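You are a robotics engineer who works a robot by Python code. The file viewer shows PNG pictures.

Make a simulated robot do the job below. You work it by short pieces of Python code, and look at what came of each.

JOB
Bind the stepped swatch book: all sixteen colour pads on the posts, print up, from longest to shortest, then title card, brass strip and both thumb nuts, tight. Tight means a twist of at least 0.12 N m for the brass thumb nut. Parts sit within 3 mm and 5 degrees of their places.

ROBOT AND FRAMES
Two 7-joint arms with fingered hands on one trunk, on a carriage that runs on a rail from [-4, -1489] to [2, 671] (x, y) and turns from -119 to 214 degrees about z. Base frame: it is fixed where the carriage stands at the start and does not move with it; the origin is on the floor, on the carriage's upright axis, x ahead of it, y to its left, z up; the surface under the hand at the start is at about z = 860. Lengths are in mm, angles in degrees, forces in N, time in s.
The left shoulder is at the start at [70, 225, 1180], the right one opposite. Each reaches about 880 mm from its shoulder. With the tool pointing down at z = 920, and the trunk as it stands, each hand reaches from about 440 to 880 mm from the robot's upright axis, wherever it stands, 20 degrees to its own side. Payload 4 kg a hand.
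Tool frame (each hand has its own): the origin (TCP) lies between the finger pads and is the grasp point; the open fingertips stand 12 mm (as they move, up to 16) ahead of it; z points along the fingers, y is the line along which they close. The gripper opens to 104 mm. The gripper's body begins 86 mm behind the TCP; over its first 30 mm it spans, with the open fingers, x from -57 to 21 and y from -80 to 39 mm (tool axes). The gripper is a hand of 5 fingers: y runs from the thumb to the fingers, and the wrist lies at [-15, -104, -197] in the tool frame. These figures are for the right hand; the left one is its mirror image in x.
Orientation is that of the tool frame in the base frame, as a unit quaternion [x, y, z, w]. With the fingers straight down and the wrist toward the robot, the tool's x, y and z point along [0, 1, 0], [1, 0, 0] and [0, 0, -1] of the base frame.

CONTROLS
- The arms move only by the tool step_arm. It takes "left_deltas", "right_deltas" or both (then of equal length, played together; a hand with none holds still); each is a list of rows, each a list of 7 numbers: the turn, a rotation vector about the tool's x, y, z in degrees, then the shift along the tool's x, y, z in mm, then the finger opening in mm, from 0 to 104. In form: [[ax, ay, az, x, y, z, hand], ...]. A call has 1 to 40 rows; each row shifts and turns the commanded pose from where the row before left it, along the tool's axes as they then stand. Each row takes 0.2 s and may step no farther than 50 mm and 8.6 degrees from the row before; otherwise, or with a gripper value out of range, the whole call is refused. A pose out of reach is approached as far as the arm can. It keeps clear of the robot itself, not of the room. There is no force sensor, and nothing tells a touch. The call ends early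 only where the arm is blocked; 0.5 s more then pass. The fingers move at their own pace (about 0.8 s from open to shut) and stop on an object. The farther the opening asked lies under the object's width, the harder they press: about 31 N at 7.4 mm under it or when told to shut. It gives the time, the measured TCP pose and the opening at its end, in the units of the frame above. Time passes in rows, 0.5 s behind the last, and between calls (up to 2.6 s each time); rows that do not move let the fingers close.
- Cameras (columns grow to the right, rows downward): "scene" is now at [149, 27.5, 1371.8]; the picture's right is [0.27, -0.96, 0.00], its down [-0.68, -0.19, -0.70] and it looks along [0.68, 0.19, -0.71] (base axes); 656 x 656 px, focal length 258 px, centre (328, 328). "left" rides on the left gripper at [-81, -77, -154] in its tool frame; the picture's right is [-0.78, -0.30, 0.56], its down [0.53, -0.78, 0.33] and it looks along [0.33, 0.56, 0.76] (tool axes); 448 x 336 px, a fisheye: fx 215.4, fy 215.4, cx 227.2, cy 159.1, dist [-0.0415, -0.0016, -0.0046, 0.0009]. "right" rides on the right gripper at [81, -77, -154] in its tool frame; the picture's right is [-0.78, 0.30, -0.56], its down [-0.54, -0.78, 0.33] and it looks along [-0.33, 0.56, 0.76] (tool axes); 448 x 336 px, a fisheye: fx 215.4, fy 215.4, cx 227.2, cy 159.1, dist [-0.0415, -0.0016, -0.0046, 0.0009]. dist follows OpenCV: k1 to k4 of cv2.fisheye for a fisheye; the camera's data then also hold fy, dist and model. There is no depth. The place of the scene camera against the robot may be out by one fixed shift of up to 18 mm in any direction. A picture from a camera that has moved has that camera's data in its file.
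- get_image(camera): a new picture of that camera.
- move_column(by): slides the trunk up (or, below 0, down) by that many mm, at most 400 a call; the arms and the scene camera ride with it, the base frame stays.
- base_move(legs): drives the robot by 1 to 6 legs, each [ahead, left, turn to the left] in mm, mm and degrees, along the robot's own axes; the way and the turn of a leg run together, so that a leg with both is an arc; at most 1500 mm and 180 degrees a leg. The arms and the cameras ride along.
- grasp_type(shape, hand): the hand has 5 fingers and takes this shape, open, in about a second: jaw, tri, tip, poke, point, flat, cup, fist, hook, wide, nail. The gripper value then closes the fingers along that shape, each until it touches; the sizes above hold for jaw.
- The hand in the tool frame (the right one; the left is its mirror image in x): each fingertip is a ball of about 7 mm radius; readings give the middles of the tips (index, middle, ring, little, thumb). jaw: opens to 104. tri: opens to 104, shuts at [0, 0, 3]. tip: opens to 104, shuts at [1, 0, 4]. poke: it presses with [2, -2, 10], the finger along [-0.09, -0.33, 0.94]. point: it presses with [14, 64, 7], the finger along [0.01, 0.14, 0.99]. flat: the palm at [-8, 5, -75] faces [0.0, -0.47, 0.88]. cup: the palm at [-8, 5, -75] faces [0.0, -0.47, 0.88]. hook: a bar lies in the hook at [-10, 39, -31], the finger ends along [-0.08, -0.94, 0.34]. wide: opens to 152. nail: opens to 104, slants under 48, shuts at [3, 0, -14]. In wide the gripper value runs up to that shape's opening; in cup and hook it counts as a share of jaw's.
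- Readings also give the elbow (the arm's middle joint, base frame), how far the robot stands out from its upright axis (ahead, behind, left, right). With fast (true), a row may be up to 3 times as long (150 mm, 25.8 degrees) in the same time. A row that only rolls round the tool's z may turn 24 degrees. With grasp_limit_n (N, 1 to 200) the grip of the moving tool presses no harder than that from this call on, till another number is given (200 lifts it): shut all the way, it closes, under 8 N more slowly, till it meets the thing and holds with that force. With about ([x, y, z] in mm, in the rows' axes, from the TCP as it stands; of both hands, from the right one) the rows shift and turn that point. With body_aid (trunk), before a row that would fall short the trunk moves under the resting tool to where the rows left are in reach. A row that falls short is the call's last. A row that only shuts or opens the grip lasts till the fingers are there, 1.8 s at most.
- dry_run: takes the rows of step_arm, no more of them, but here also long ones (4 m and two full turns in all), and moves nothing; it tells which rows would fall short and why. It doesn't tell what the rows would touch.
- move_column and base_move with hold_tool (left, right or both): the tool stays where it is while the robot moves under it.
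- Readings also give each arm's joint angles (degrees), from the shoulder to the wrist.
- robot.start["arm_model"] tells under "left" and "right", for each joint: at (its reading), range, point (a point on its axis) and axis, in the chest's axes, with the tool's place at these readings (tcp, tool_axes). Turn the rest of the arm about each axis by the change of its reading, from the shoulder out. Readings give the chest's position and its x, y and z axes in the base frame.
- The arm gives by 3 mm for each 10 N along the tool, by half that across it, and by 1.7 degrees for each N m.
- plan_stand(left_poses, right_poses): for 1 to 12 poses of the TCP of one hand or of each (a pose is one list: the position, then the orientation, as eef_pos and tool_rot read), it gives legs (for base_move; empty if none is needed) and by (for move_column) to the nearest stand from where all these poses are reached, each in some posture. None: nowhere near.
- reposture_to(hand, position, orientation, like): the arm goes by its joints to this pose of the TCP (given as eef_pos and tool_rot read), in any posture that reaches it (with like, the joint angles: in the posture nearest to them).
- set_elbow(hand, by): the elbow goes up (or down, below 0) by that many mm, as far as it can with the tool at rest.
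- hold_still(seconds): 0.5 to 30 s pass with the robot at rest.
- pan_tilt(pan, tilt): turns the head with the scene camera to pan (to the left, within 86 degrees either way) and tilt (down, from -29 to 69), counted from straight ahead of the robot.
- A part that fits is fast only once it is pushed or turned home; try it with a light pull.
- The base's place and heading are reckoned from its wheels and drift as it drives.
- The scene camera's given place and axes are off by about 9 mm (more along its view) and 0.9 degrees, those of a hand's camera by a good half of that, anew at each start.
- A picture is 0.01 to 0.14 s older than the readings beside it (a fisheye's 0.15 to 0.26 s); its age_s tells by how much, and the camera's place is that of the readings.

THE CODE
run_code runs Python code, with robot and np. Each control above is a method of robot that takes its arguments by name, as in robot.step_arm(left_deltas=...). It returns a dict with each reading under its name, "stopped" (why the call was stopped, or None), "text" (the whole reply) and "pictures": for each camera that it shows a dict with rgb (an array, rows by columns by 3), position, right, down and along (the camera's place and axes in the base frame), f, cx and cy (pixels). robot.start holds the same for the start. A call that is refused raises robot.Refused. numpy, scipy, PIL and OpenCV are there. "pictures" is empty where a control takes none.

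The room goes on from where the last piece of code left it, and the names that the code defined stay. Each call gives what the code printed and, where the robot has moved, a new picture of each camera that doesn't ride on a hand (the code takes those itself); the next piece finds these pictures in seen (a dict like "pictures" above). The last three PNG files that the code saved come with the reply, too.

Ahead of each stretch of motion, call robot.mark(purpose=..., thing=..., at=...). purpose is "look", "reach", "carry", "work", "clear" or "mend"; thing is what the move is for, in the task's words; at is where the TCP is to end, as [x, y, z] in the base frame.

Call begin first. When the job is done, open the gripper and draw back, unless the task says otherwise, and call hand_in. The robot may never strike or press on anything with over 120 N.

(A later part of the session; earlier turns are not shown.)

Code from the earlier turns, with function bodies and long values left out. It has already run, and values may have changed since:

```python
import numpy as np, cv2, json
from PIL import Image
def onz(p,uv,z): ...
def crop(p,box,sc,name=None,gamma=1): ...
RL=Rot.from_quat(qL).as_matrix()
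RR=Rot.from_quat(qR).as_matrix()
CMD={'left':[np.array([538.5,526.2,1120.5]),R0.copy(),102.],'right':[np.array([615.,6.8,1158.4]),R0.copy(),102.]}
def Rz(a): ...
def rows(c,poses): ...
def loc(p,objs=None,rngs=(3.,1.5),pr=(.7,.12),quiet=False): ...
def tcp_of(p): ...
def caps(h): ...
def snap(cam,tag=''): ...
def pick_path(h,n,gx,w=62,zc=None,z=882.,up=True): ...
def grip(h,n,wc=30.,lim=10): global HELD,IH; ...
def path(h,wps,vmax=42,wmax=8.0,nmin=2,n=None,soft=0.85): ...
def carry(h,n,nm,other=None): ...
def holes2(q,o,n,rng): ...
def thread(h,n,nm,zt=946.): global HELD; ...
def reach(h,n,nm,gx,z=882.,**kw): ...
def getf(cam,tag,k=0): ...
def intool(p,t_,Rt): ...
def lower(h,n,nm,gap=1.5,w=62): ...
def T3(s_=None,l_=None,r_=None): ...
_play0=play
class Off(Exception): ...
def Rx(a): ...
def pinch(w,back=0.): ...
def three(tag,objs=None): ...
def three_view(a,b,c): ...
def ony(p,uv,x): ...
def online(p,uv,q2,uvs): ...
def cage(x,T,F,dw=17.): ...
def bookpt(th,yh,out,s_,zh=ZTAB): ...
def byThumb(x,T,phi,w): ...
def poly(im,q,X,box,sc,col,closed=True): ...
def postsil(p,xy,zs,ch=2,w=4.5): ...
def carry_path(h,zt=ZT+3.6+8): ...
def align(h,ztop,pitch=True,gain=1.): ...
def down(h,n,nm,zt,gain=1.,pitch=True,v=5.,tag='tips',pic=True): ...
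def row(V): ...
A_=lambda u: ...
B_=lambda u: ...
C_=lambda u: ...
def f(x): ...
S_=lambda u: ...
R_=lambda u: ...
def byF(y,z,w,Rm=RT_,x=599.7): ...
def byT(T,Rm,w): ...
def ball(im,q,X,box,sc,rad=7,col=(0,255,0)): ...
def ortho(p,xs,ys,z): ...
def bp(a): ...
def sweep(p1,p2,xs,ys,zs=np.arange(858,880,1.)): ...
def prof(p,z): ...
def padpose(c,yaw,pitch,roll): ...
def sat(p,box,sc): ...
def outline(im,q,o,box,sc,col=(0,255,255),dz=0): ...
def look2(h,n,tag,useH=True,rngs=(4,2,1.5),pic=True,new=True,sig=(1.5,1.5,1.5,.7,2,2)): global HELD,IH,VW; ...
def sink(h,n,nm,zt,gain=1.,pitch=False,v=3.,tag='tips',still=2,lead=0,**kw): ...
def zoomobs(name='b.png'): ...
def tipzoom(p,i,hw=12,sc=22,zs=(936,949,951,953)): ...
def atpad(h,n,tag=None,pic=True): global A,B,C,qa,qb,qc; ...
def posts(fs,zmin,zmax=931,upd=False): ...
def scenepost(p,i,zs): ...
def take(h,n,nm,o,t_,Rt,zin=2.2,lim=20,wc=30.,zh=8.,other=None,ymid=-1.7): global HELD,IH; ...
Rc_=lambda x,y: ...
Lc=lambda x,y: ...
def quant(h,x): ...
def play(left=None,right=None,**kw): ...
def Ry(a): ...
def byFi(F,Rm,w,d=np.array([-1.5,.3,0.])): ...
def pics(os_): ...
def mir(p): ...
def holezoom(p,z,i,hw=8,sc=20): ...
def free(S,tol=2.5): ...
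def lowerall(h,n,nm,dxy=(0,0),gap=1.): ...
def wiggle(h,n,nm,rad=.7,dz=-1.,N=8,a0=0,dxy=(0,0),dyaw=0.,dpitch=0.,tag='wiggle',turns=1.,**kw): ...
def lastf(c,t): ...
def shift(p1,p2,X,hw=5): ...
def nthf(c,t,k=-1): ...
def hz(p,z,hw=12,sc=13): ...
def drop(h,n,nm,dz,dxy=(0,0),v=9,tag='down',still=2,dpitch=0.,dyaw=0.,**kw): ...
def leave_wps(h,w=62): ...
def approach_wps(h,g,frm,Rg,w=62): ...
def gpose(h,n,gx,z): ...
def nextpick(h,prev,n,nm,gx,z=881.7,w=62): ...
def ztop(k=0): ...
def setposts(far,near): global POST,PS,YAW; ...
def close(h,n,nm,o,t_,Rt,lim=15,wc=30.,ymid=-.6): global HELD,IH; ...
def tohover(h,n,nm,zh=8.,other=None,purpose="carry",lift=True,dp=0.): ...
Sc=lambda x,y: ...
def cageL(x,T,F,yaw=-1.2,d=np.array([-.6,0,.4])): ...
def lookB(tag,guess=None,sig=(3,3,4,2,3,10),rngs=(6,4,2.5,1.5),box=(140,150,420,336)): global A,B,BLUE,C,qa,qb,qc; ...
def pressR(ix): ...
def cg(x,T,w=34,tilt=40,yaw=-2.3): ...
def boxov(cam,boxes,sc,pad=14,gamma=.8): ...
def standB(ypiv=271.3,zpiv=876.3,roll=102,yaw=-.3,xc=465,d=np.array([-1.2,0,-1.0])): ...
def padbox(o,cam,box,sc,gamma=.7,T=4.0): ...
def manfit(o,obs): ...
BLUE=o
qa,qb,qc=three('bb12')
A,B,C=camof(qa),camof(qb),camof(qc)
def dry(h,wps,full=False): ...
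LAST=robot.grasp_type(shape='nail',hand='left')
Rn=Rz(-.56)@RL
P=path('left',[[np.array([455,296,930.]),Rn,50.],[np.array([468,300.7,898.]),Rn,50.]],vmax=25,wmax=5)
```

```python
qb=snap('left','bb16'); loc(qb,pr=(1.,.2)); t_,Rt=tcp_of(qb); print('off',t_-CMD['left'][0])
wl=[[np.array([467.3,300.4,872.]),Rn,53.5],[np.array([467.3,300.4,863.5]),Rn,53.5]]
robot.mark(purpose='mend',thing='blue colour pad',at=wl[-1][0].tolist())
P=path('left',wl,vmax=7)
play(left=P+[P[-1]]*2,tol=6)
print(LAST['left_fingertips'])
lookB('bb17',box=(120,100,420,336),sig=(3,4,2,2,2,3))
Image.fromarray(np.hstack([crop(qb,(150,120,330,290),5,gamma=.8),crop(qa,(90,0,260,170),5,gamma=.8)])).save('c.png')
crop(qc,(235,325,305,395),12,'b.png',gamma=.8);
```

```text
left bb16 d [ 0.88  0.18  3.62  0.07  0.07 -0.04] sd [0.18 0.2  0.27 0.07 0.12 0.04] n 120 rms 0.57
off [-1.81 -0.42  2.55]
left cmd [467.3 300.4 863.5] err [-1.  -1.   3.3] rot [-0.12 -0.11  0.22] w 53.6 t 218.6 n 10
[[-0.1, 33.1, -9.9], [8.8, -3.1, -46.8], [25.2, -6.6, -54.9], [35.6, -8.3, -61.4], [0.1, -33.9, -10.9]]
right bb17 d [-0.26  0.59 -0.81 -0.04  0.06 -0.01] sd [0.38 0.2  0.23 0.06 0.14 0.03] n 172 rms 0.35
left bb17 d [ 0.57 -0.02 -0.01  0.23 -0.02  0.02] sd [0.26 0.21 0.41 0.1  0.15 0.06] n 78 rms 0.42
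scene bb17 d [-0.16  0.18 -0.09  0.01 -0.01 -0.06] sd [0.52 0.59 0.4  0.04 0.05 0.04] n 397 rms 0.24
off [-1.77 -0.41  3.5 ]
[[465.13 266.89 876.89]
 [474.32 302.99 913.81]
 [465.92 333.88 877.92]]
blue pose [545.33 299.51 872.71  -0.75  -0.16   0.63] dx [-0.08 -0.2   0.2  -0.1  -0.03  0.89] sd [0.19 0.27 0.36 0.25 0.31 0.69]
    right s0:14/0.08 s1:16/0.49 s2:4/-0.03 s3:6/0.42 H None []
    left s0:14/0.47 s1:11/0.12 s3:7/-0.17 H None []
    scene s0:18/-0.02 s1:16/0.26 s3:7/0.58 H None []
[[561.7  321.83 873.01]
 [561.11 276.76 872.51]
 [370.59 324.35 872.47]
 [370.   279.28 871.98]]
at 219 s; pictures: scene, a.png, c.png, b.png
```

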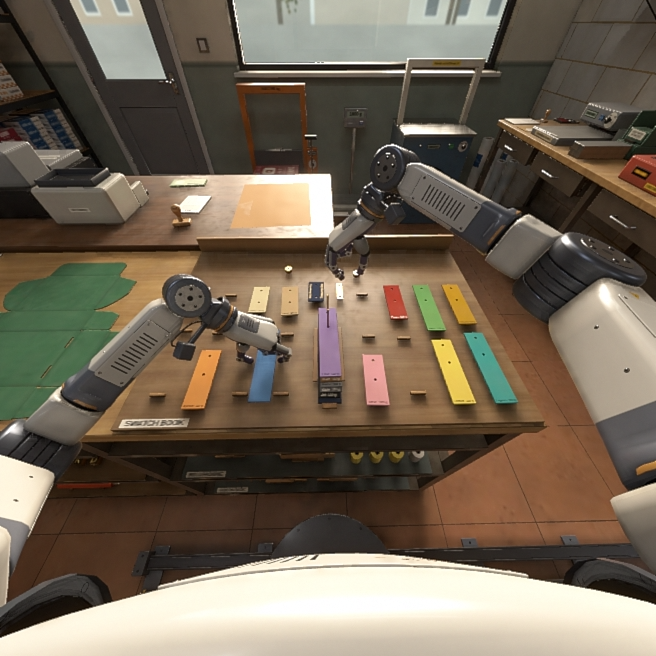

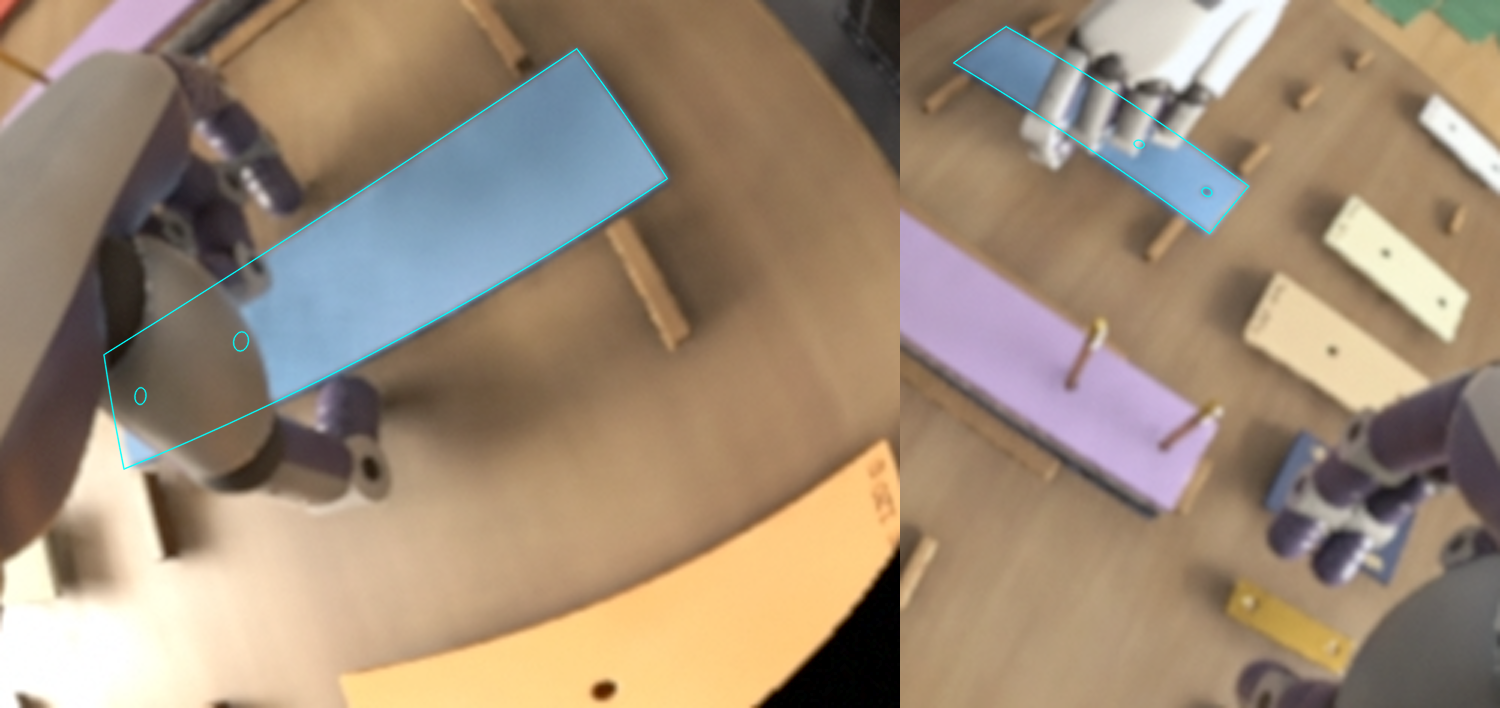

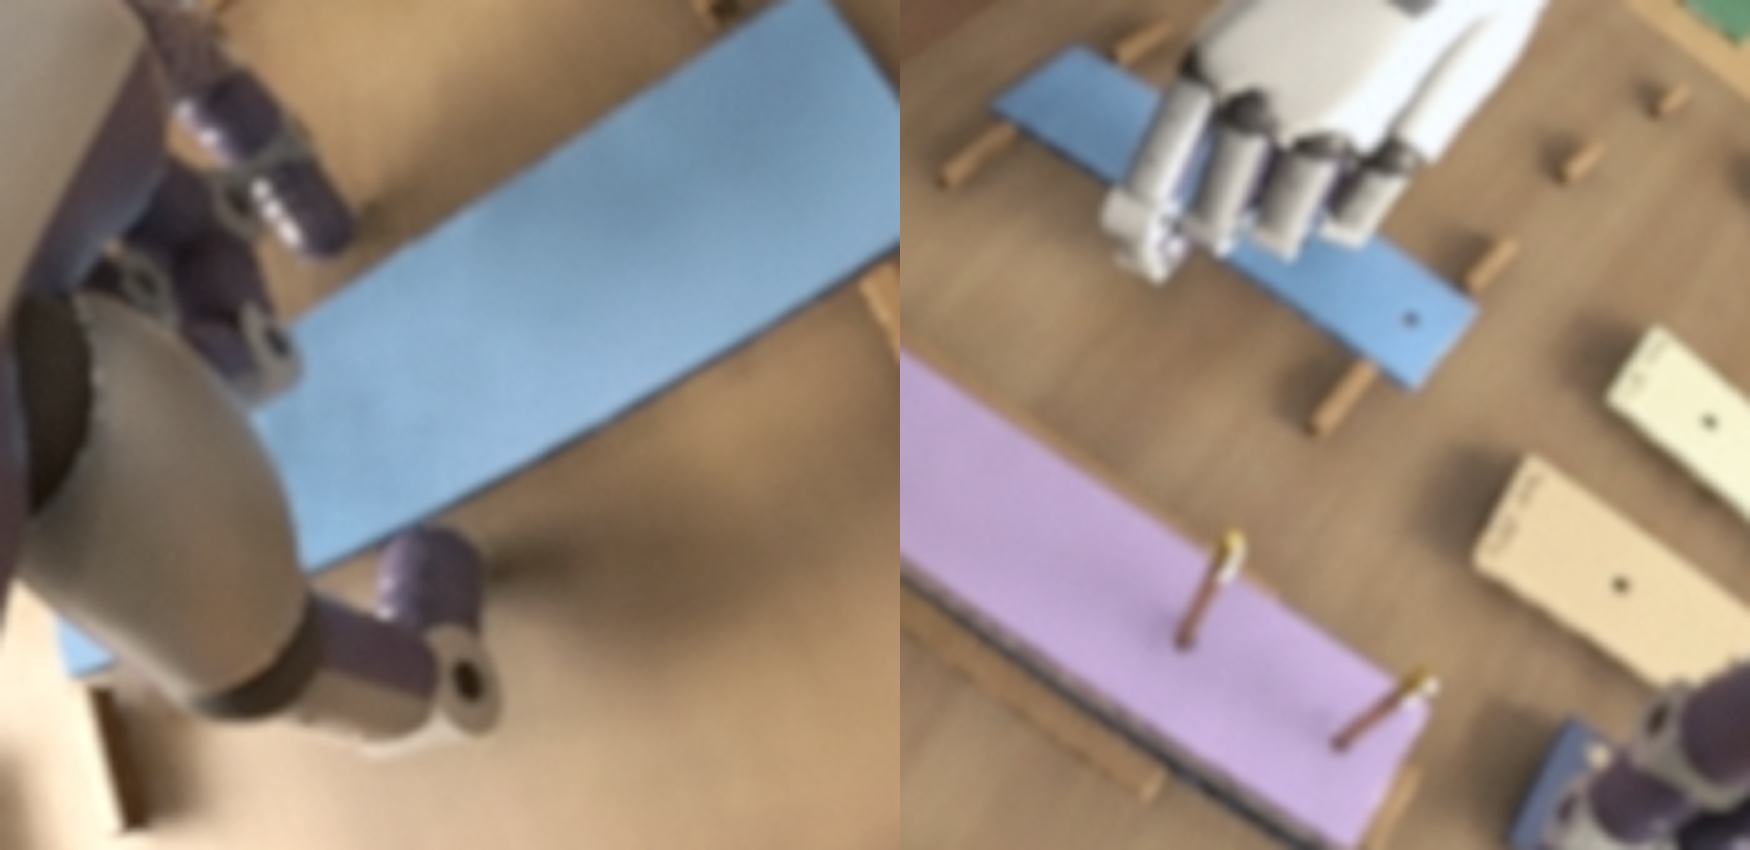

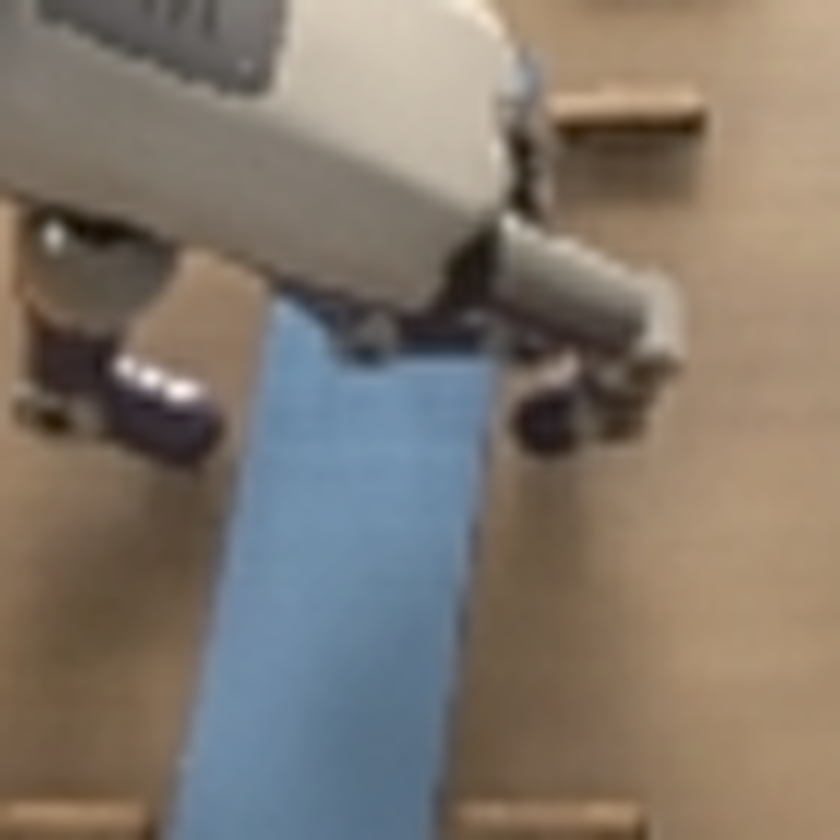

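```python
pz=lambda z,w:[np.array([467.5,300.5,z]),Rn,float(w)]
robot.mark(purpose='mend',thing='blue colour pad',at=[467.5,300.5,859.5])
_play0(left=[pz(861.5,53.5),pz(859.5,53.5),pz(859.5,0)],grasp_limit_n=5)
print(LAST['left_fingertips'])
lookB('bb18',box=(120,100,420,336),sig=(3,4,3,2,2,5))
Image.fromarray(np.hstack([crop(qb,(150,120,330,290),5,gamma=.8),crop(qa,(90,0,260,170),5,gamma=.8)])).save('c.png')
crop(qc,(235,325,305,395),12,'b.png',gamma=.8);
```

```text
left cmd [467.5 300.5 859.5] err [-0.8 -1.5  3.8] rot [-0.12 -0.11  0.22] w 42.0 t 219.7 n 3
[[-0.7, 27.1, -13.3], [8.8, -3.1, -46.8], [25.2, -6.6, -54.9], [35.6, -8.3, -61.4], [-1.6, -28.4, -14.7]]
right bb18 d [ 0.01  0.78 -1.28 -0.04  0.05 -0.  ] sd [0.38 0.2  0.23 0.06 0.14 0.03] n 172 rms 0.36
left bb18 d [ 1.38  1.87  0.34  0.1  -0.04 -0.03] sd [0.25 0.2  0.4  0.1  0.15 0.06] n 78 rms 0.51
scene bb18 d [-0.06  0.19 -0.02  0.01  0.01 -0.06] sd [0.52 0.59 0.4  0.04 0.05 0.04] n 401 rms 0.24
off [-0.55 -0.15  3.08]
[[465.98 273.26 875.88]
 [475.63 303.38 909.41]
 [465.54 328.76 877.28]]
blue pose [545.22 299.35 872.63  -0.68  -0.25   0.61] dx [-0.11 -0.26 -0.21  0.07 -0.09 -0.02] sd [0.19 0.25 0.33 0.23 0.29 0.64]
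    right s0:15/-0.03 s1:18/0.61 s2:2/0.04 s3:7/0.30 H None []
    left s0:15/0.23 s1:12/0.08 s3:7/-0.15 H None []
    scene s0:17/0.22 s1:13/0.10 s3:7/0.69 H None []
[[561.56 321.69 872.93]
 [561.02 276.62 872.46]
 [370.45 323.97 872.12]
 [369.91 278.91 871.64]]
at 220 s; pictures: scene, a.png, c.png, b.png
```

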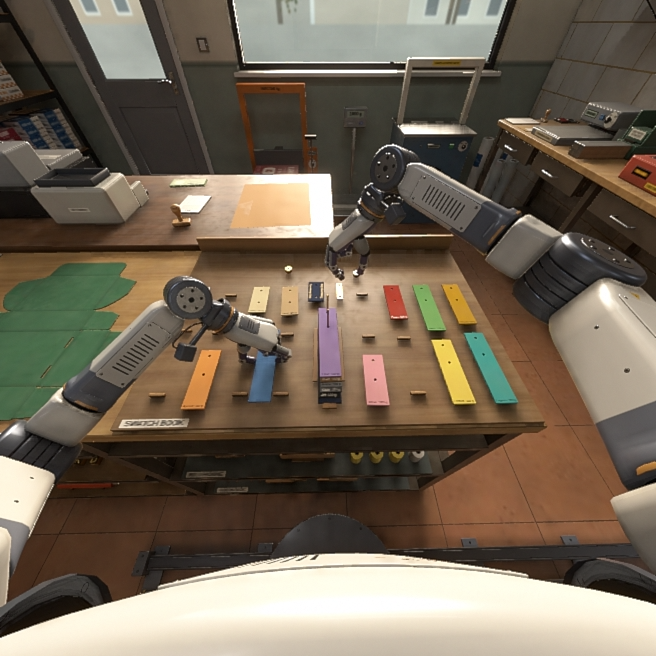

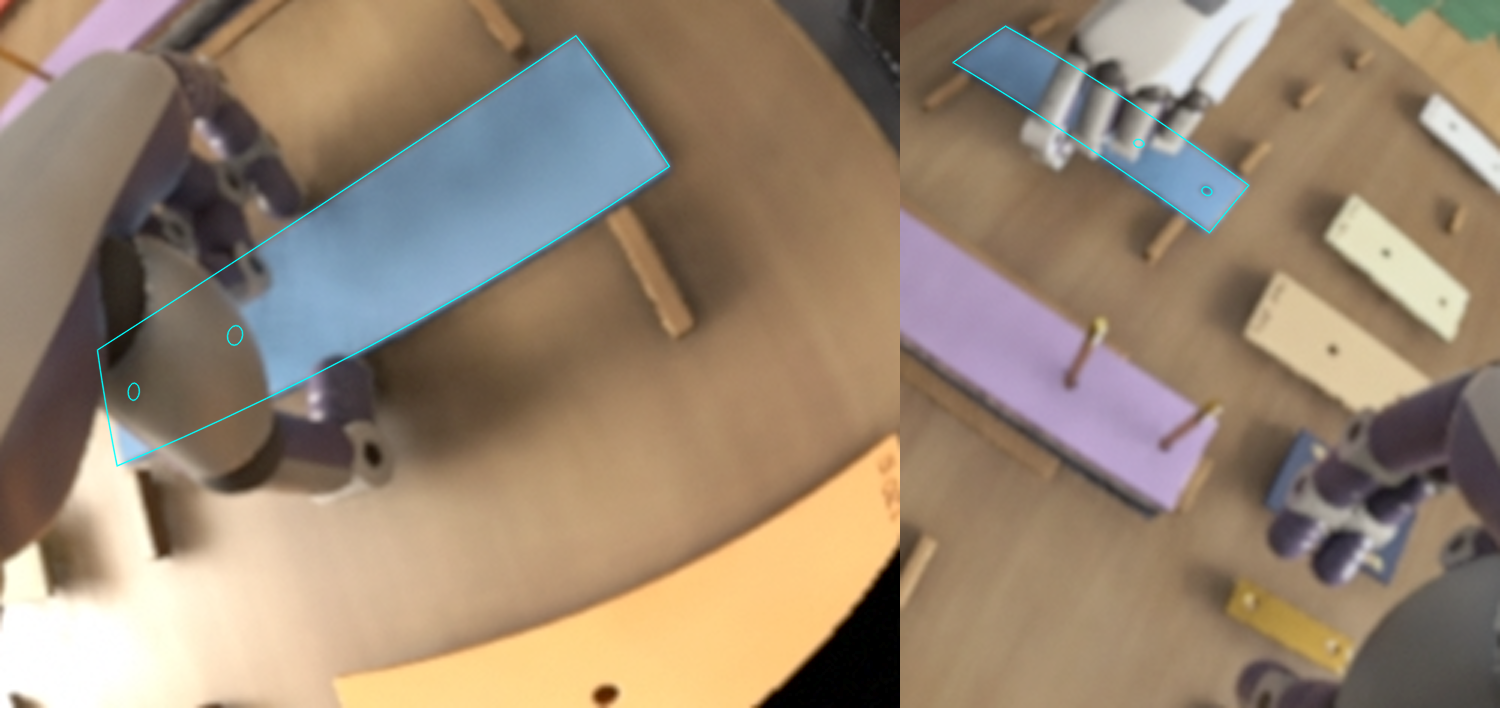

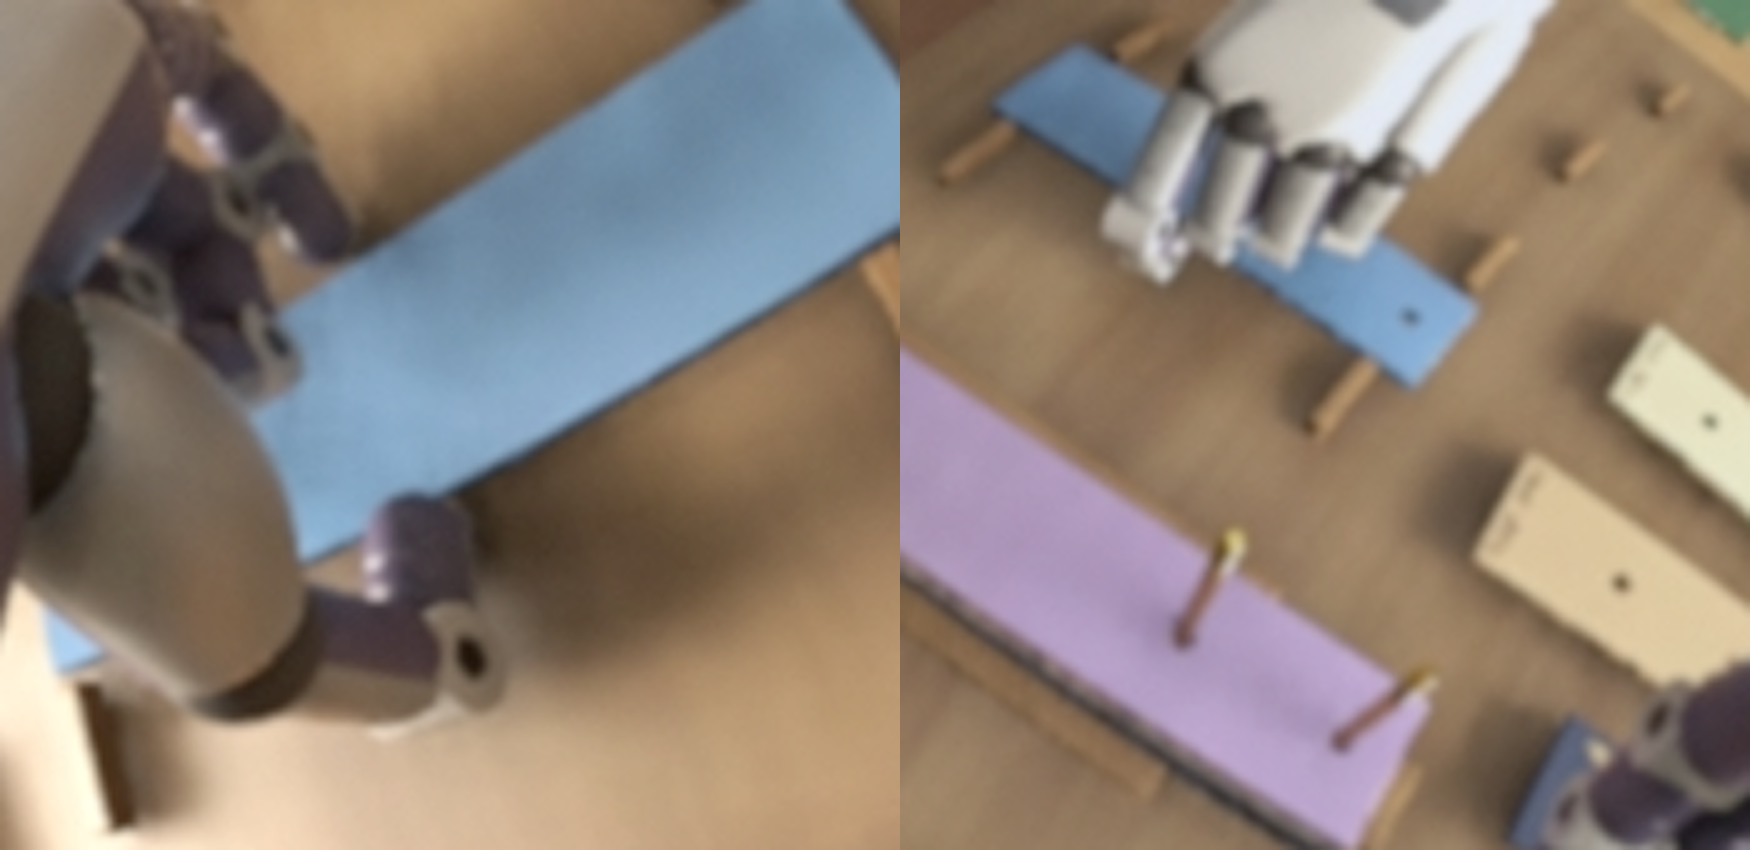

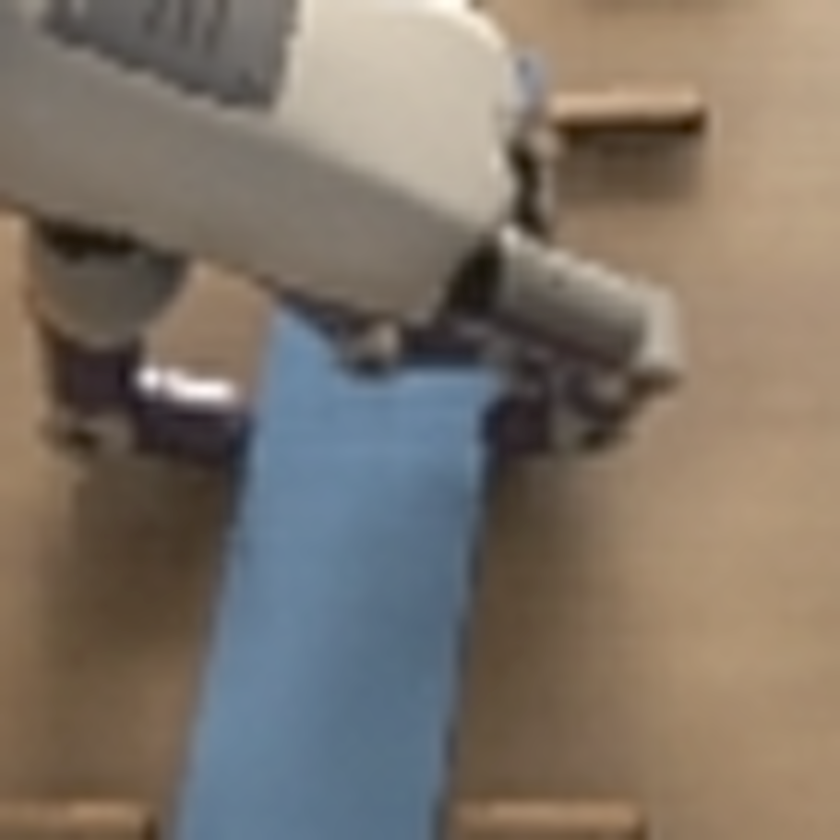

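```python
robot.mark(purpose='mend',thing='blue colour pad',at=[467.5,300.5,884])
_play0(left=[pz(z,0) for z in (863,868,875,882,884,884)])
print(LAST['left_fingertips'])
g=BLUE['p'].copy(); g[2]=893
lookB('bb19',guess=g,box=(120,100,420,336),sig=(3,4,5,2,5,6))
Image.fromarray(np.hstack([crop(qb,(150,120,330,290),5,gamma=.8),crop(qa,(90,0,260,170),5,gamma=.8)])).save('c.png')
```

```text
left cmd [467.5 300.5 884. ] err [-1.6 -1.2  0.7] rot [-0.   -0.11  0.22] w 40.5 t 221.0 n 6
[[-2.6, 27.4, -13.7], [9.5, -2.4, -57.3], [24.9, -5.5, -62.2], [35.5, -6.8, -69.4], [-1.2, -27.7, -15.3]]
right bb19 d [ 0.03 -0.07 -1.92 -0.14 -0.02 -0.07] sd [0.38 0.2  0.23 0.06 0.14 0.03] n 171 rms 0.37
left bb19 d [ 0.76  0.73 -0.81  0.14  0.03 -0.05] sd [0.17 0.2  0.32 0.08 0.14 0.05] n 96 rms 0.52
scene bb19 d [-0.23  0.28 -0.07  0.    0.   -0.06] sd [0.51 0.6  0.39 0.04 0.05 0.03] n 402 rms 0.24
off [-0.93 -0.3  -0.75]
[[463.75 272.78 896.87]
 [476.06 302.37 940.56]
 [465.58 327.86 898.62]]
blue pose [543.1  299.61 905.41   0.07 -10.66   1.59] dx [ -0.74  -0.8   -2.05   0.76 -10.42   0.98] sd [0.24 0.22 0.3  0.21 0.26 0.65]
    right s0:13/0.24 s1:21/0.05 s2:1/-0.24 s3:7/0.51 H None []
    left s0:17/0.32 s1:12/-0.01 s3:7/-0.20 H None []
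    scene s0:17/-0.32 s1:13/0.30 s3:7/0.31 H None []
[[558.75 322.15 909.  ]
 [559.04 277.1  907.77]
 [370.93 321.92 873.63]
 [371.22 276.86 872.4 ]]
at 221 s; pictures: scene, a.png, b.png, c.png
```

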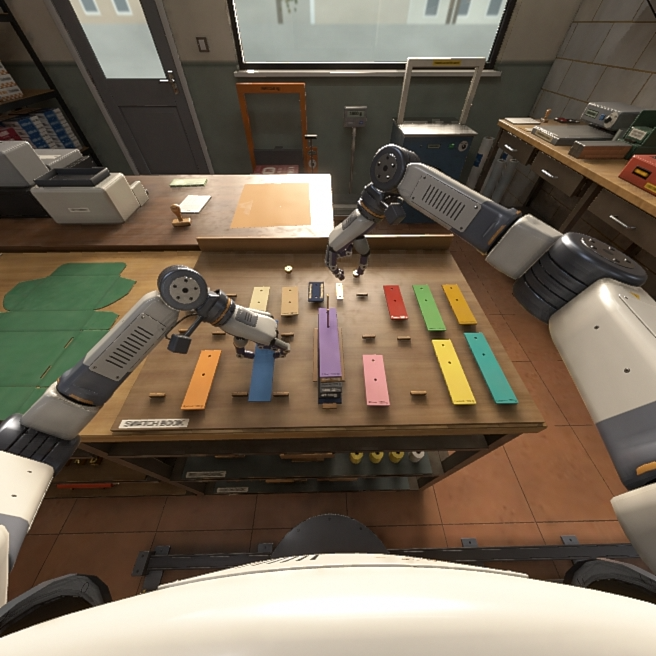

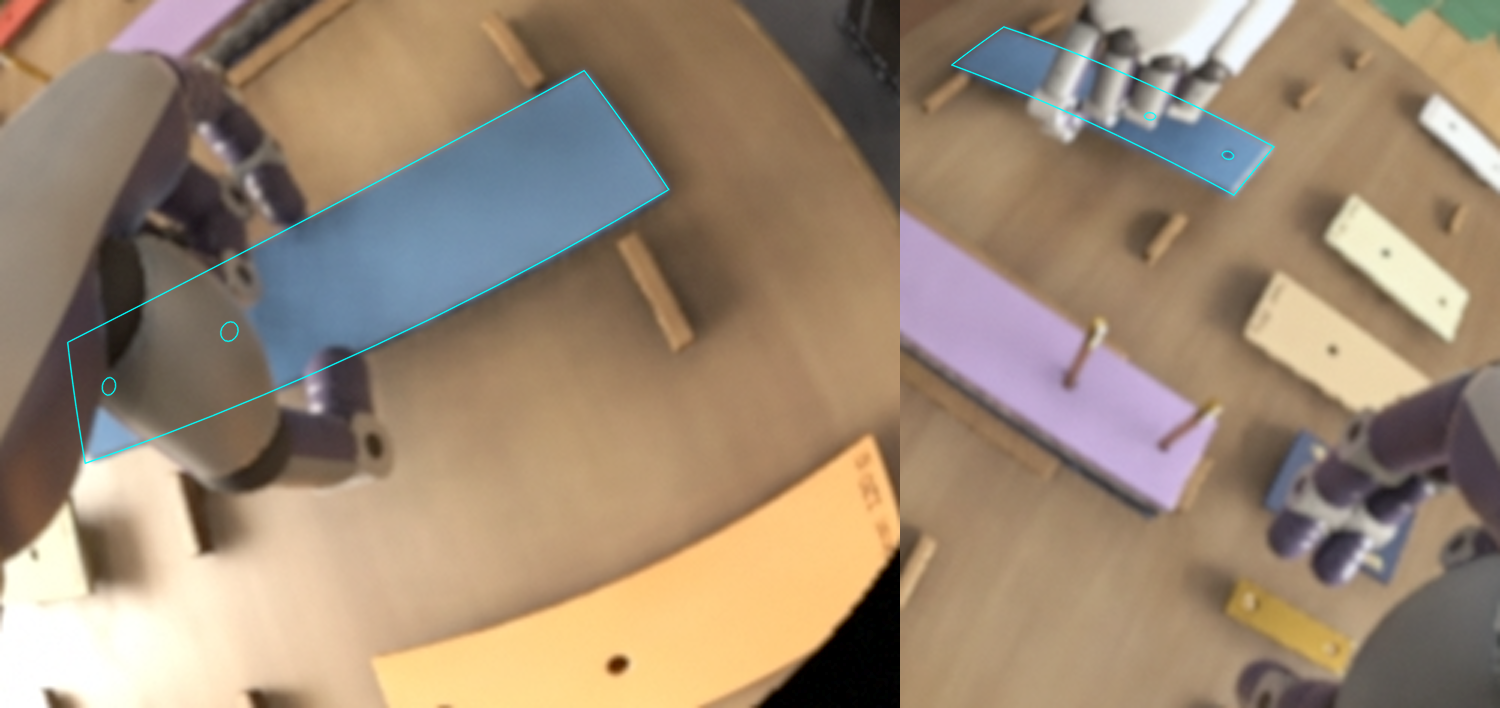

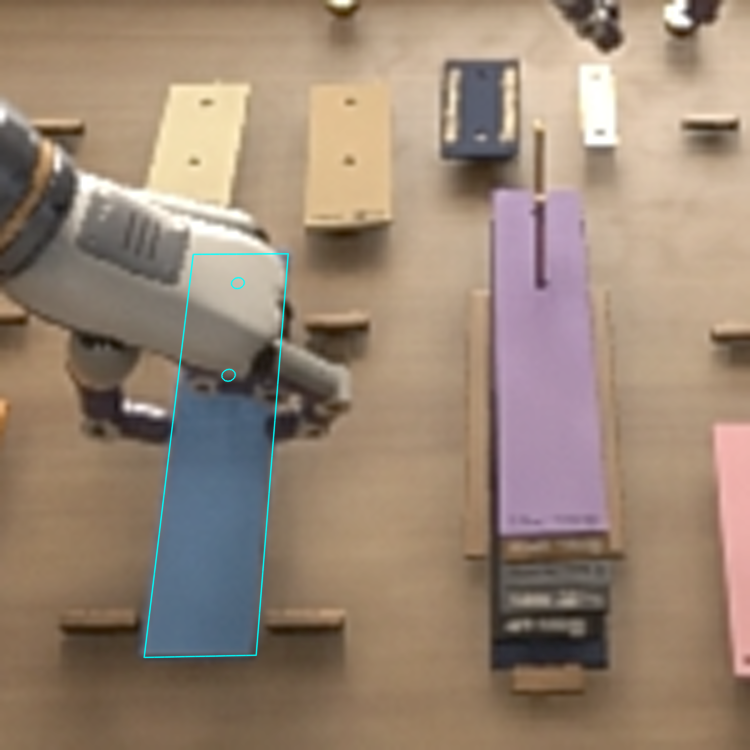

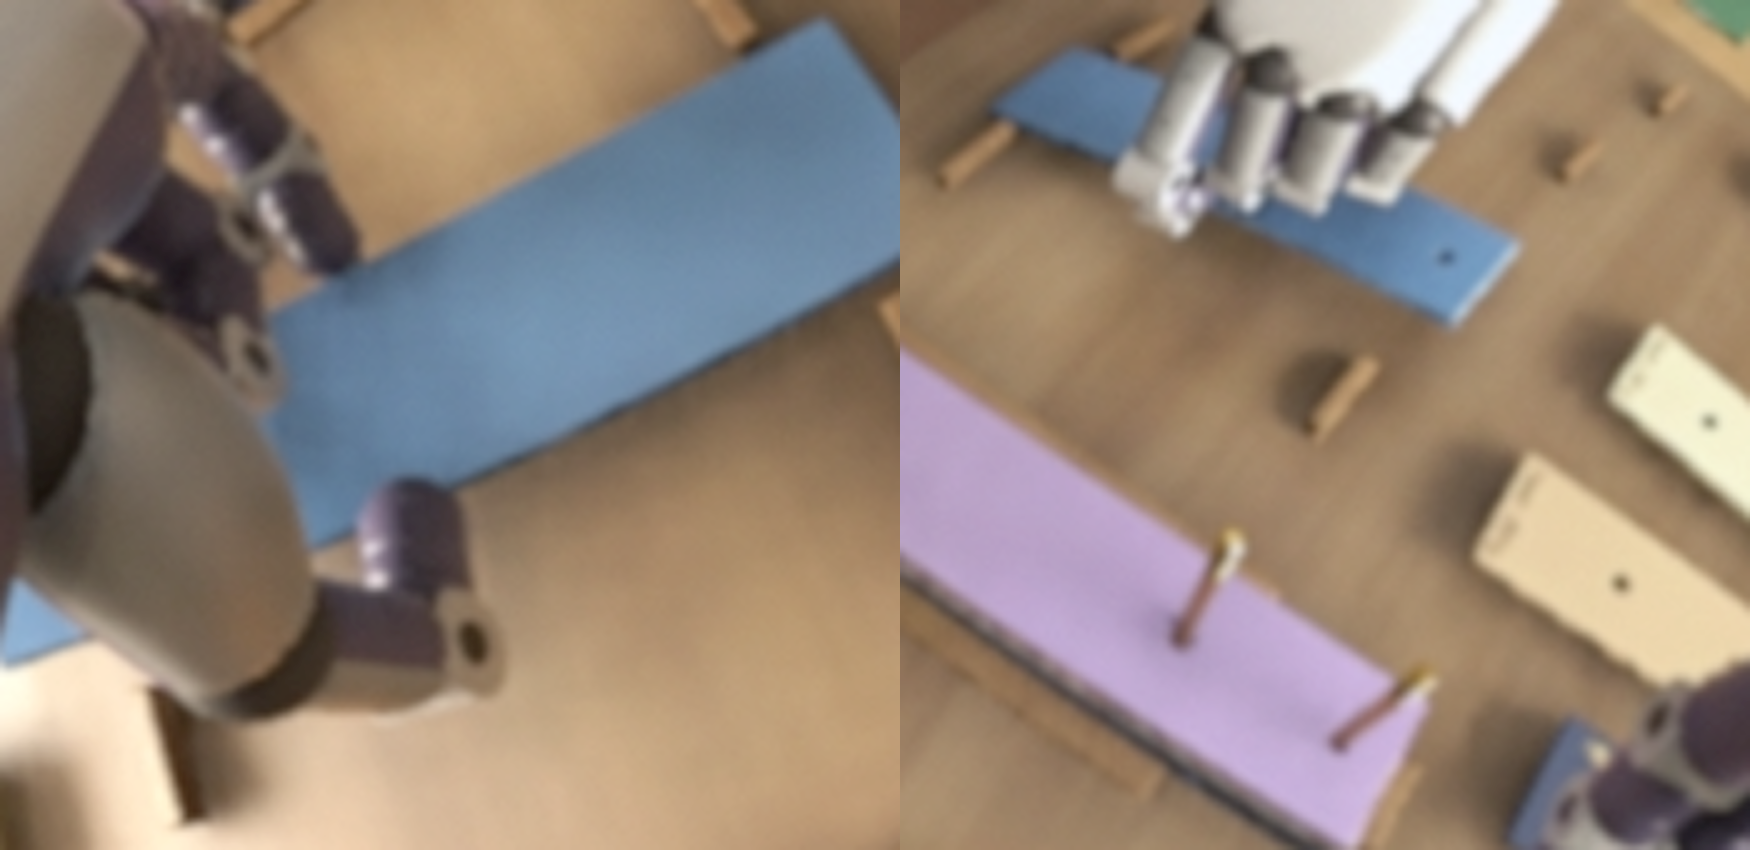

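```python
p0,R0,_=CMD['left']; pin=p0+R0@np.array([0,0,-8.])
R1=Ry(10)@R0; e_=[pin+[0,0,7]-R1@np.array([0,0,-8.]),R1,0.]
robot.mark(purpose='mend',thing='blue colour pad',at=e_[0].tolist())
P=path('left',[e_],vmax=5,wmax=3.5)
play(left=P+[P[-1]])
print(LAST['left_fingertips'])
lookB('bb20',guess=[544.5,299.6,899.5,0,-1,1.5],box=(120,100,420,336),sig=(3,4,6,2,6,6))
```

```text
left cmd [466.11 300.5  891.12] err [-0.81  0.3   0.08] rot [-0.06 -0.24  0.1 ] w 16.7 t 222.7 n 6
[[-2.9, 11.0, -12.3], [9.4, -4.4, -47.3], [25.3, -7.1, -55.4], [36.2, -8.1, -61.8], [-2.2, -20.6, -14.7]]
right bb20 d [-0.12 -0.08 -1.76 -0.14  0.   -0.08] sd [0.38 0.2  0.23 0.06 0.14 0.03] n 172 rms 0.38
left bb20 d [ 0.13  0.47  1.79  0.09  0.07 -0.02] sd [0.18 0.2  0.31 0.07 0.15 0.03] n 114 rms 0.48
scene bb20 d [-0.13  0.25 -0.06  0.    0.01 -0.05] sd [0.52 0.6  0.38 0.04 0.05 0.03] n 402 rms 0.22
off [-0.64  0.07  0.14]
[[464.6  289.59 903.88]
 [482.79 304.85 936.28]
 [465.99 321.18 906.1 ]]
blue pose [546.23 293.72 878.28  -3.14  -0.74  -9.75] dx [  1.84  -1.5  -20.85  -3.14   0.26 -11.25] sd [0.24 0.37 0.83 0.33 0.68 0.89]
    right s0:8/0.01 s1:12/-0.14 s2:6/-0.13 s3:7/0.06 H None []
    left s0:14/0.01 s1:9/0.05 s3:7/-0.08 H None []
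    scene s0:16/0.03 s1:13/0.23 s3:7/0.42 H None []
[[563.55 315.01 874.67]
 [561.01 270.66 882.31]
 [372.72 325.48 872.21]
 [370.19 281.13 879.85]]
at 223 s; pictures: scene, a.png, b.png
```

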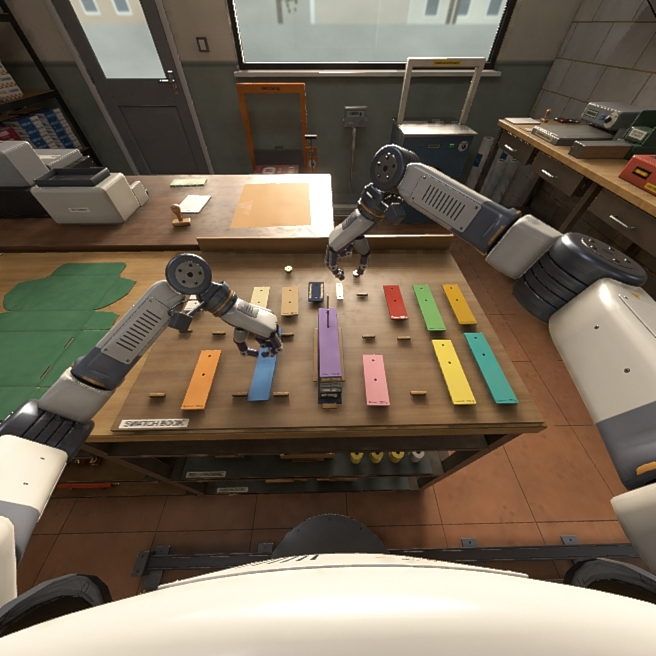

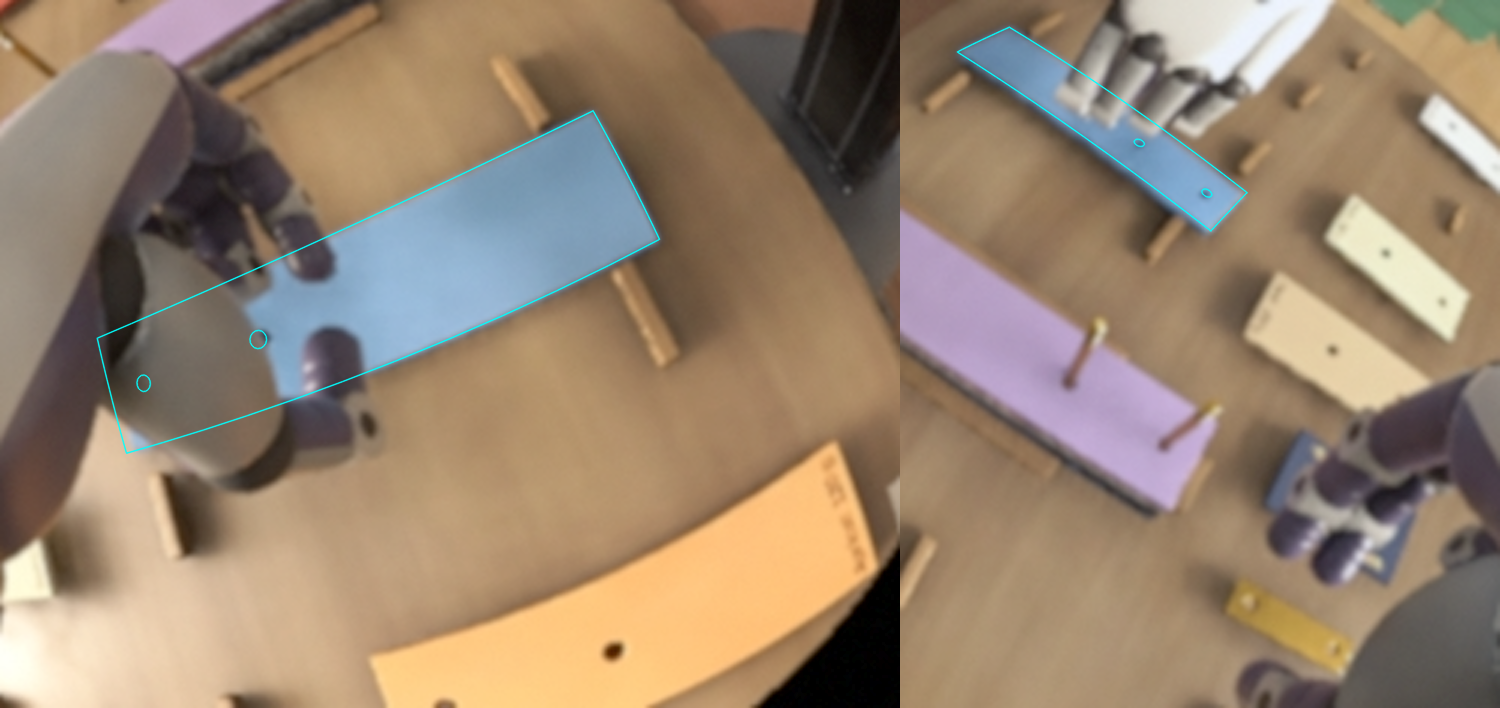

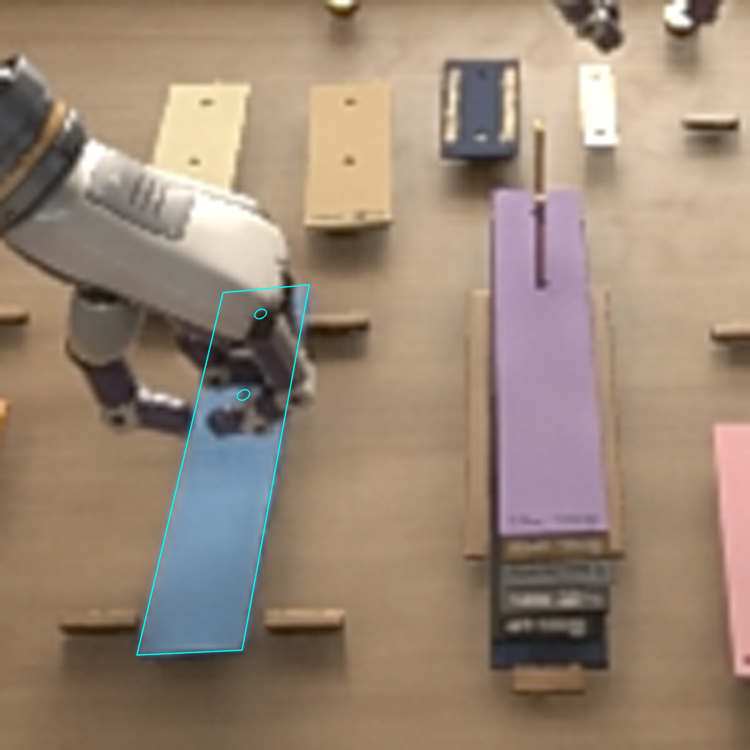

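```python
Rs=lambda yaw:Rz(90+yaw)@RL
wl=[[np.array([467,318,905.]),Rz(45)@Ry(4)@RL,104.],[np.array([467,331.5,893.]),Rs(-3.1),104.],[np.array([467,331.5,881.]),Rs(-3.1),104.]]
print(dry('left',wl))
robot.mark(purpose='mend',thing='blue colour pad',at=wl[-1][0].tolist())
P=path('left',wl,vmax=9,wmax=8.2,soft=.6); print(len(P))
play(left=P+[P[-1]]*2,tol=5)
print(LAST['left_fingertips'])
lookB('bb21',box=(60,100,420,336),sig=(3,4,3,2,3,5))
```

```text
every row is in reach
20
left cmd [467.  331.5 881. ] err [-1.4 -1.2  1.3] rot [0.   0.16 0.02] w 92.4 t 227.9 n 22
[[-0.3, 59.0, 2.0], [9.4, -4.4, -47.3], [25.3, -7.1, -55.4], [35.7, -8.0, -62.3], [-0.2, -60.2, 0.7]]
right bb21 d [-0.02 -0.27 -2.03 -0.13  0.   -0.08] sd [0.38 0.2  0.23 0.06 0.14 0.03] n 172 rms 0.38
left bb21 d [-0.09 -1.47  0.79  0.06 -0.07 -0.12] sd [0.4  0.48 0.4  0.11 0.1  0.11] n 87 rms 0.63
scene bb21 d [-0.42  0.21 -0.04  0.01  0.   -0.05] sd [0.5  0.53 0.42 0.04 0.05 0.03] n 436 rms 0.27
off [-1.33 -0.9   1.05]
[[524.57 327.12 879.95]
 [461.86 340.12 929.38]
 [405.55 333.65 881.46]]
blue pose [545.97 294.2  875.33  -3.15   0.19 -10.7 ] dx [-0.27  0.49 -1.65 -0.01  0.93 -0.94] sd [0.2  0.16 0.3  0.15 0.24 0.49]
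    right s0:26/-0.17 s1:31/-0.04 s2:7/-0.26 s3:7/-0.02 H None []
    left s0:17/0.07 s1:30/0.13 s2:7/0.27 s3:7/-0.07 H None []
    scene s0:9/0.12 s1:15/0.09 s2:7/-0.23 s3:7/0.22 H None []
[[563.22 315.43 871.09]
 [560.82 271.2  879.46]
 [372.38 325.92 871.74]
 [369.98 281.7  880.1 ]]
at 229 s; pictures: scene, a.png, b.png
```

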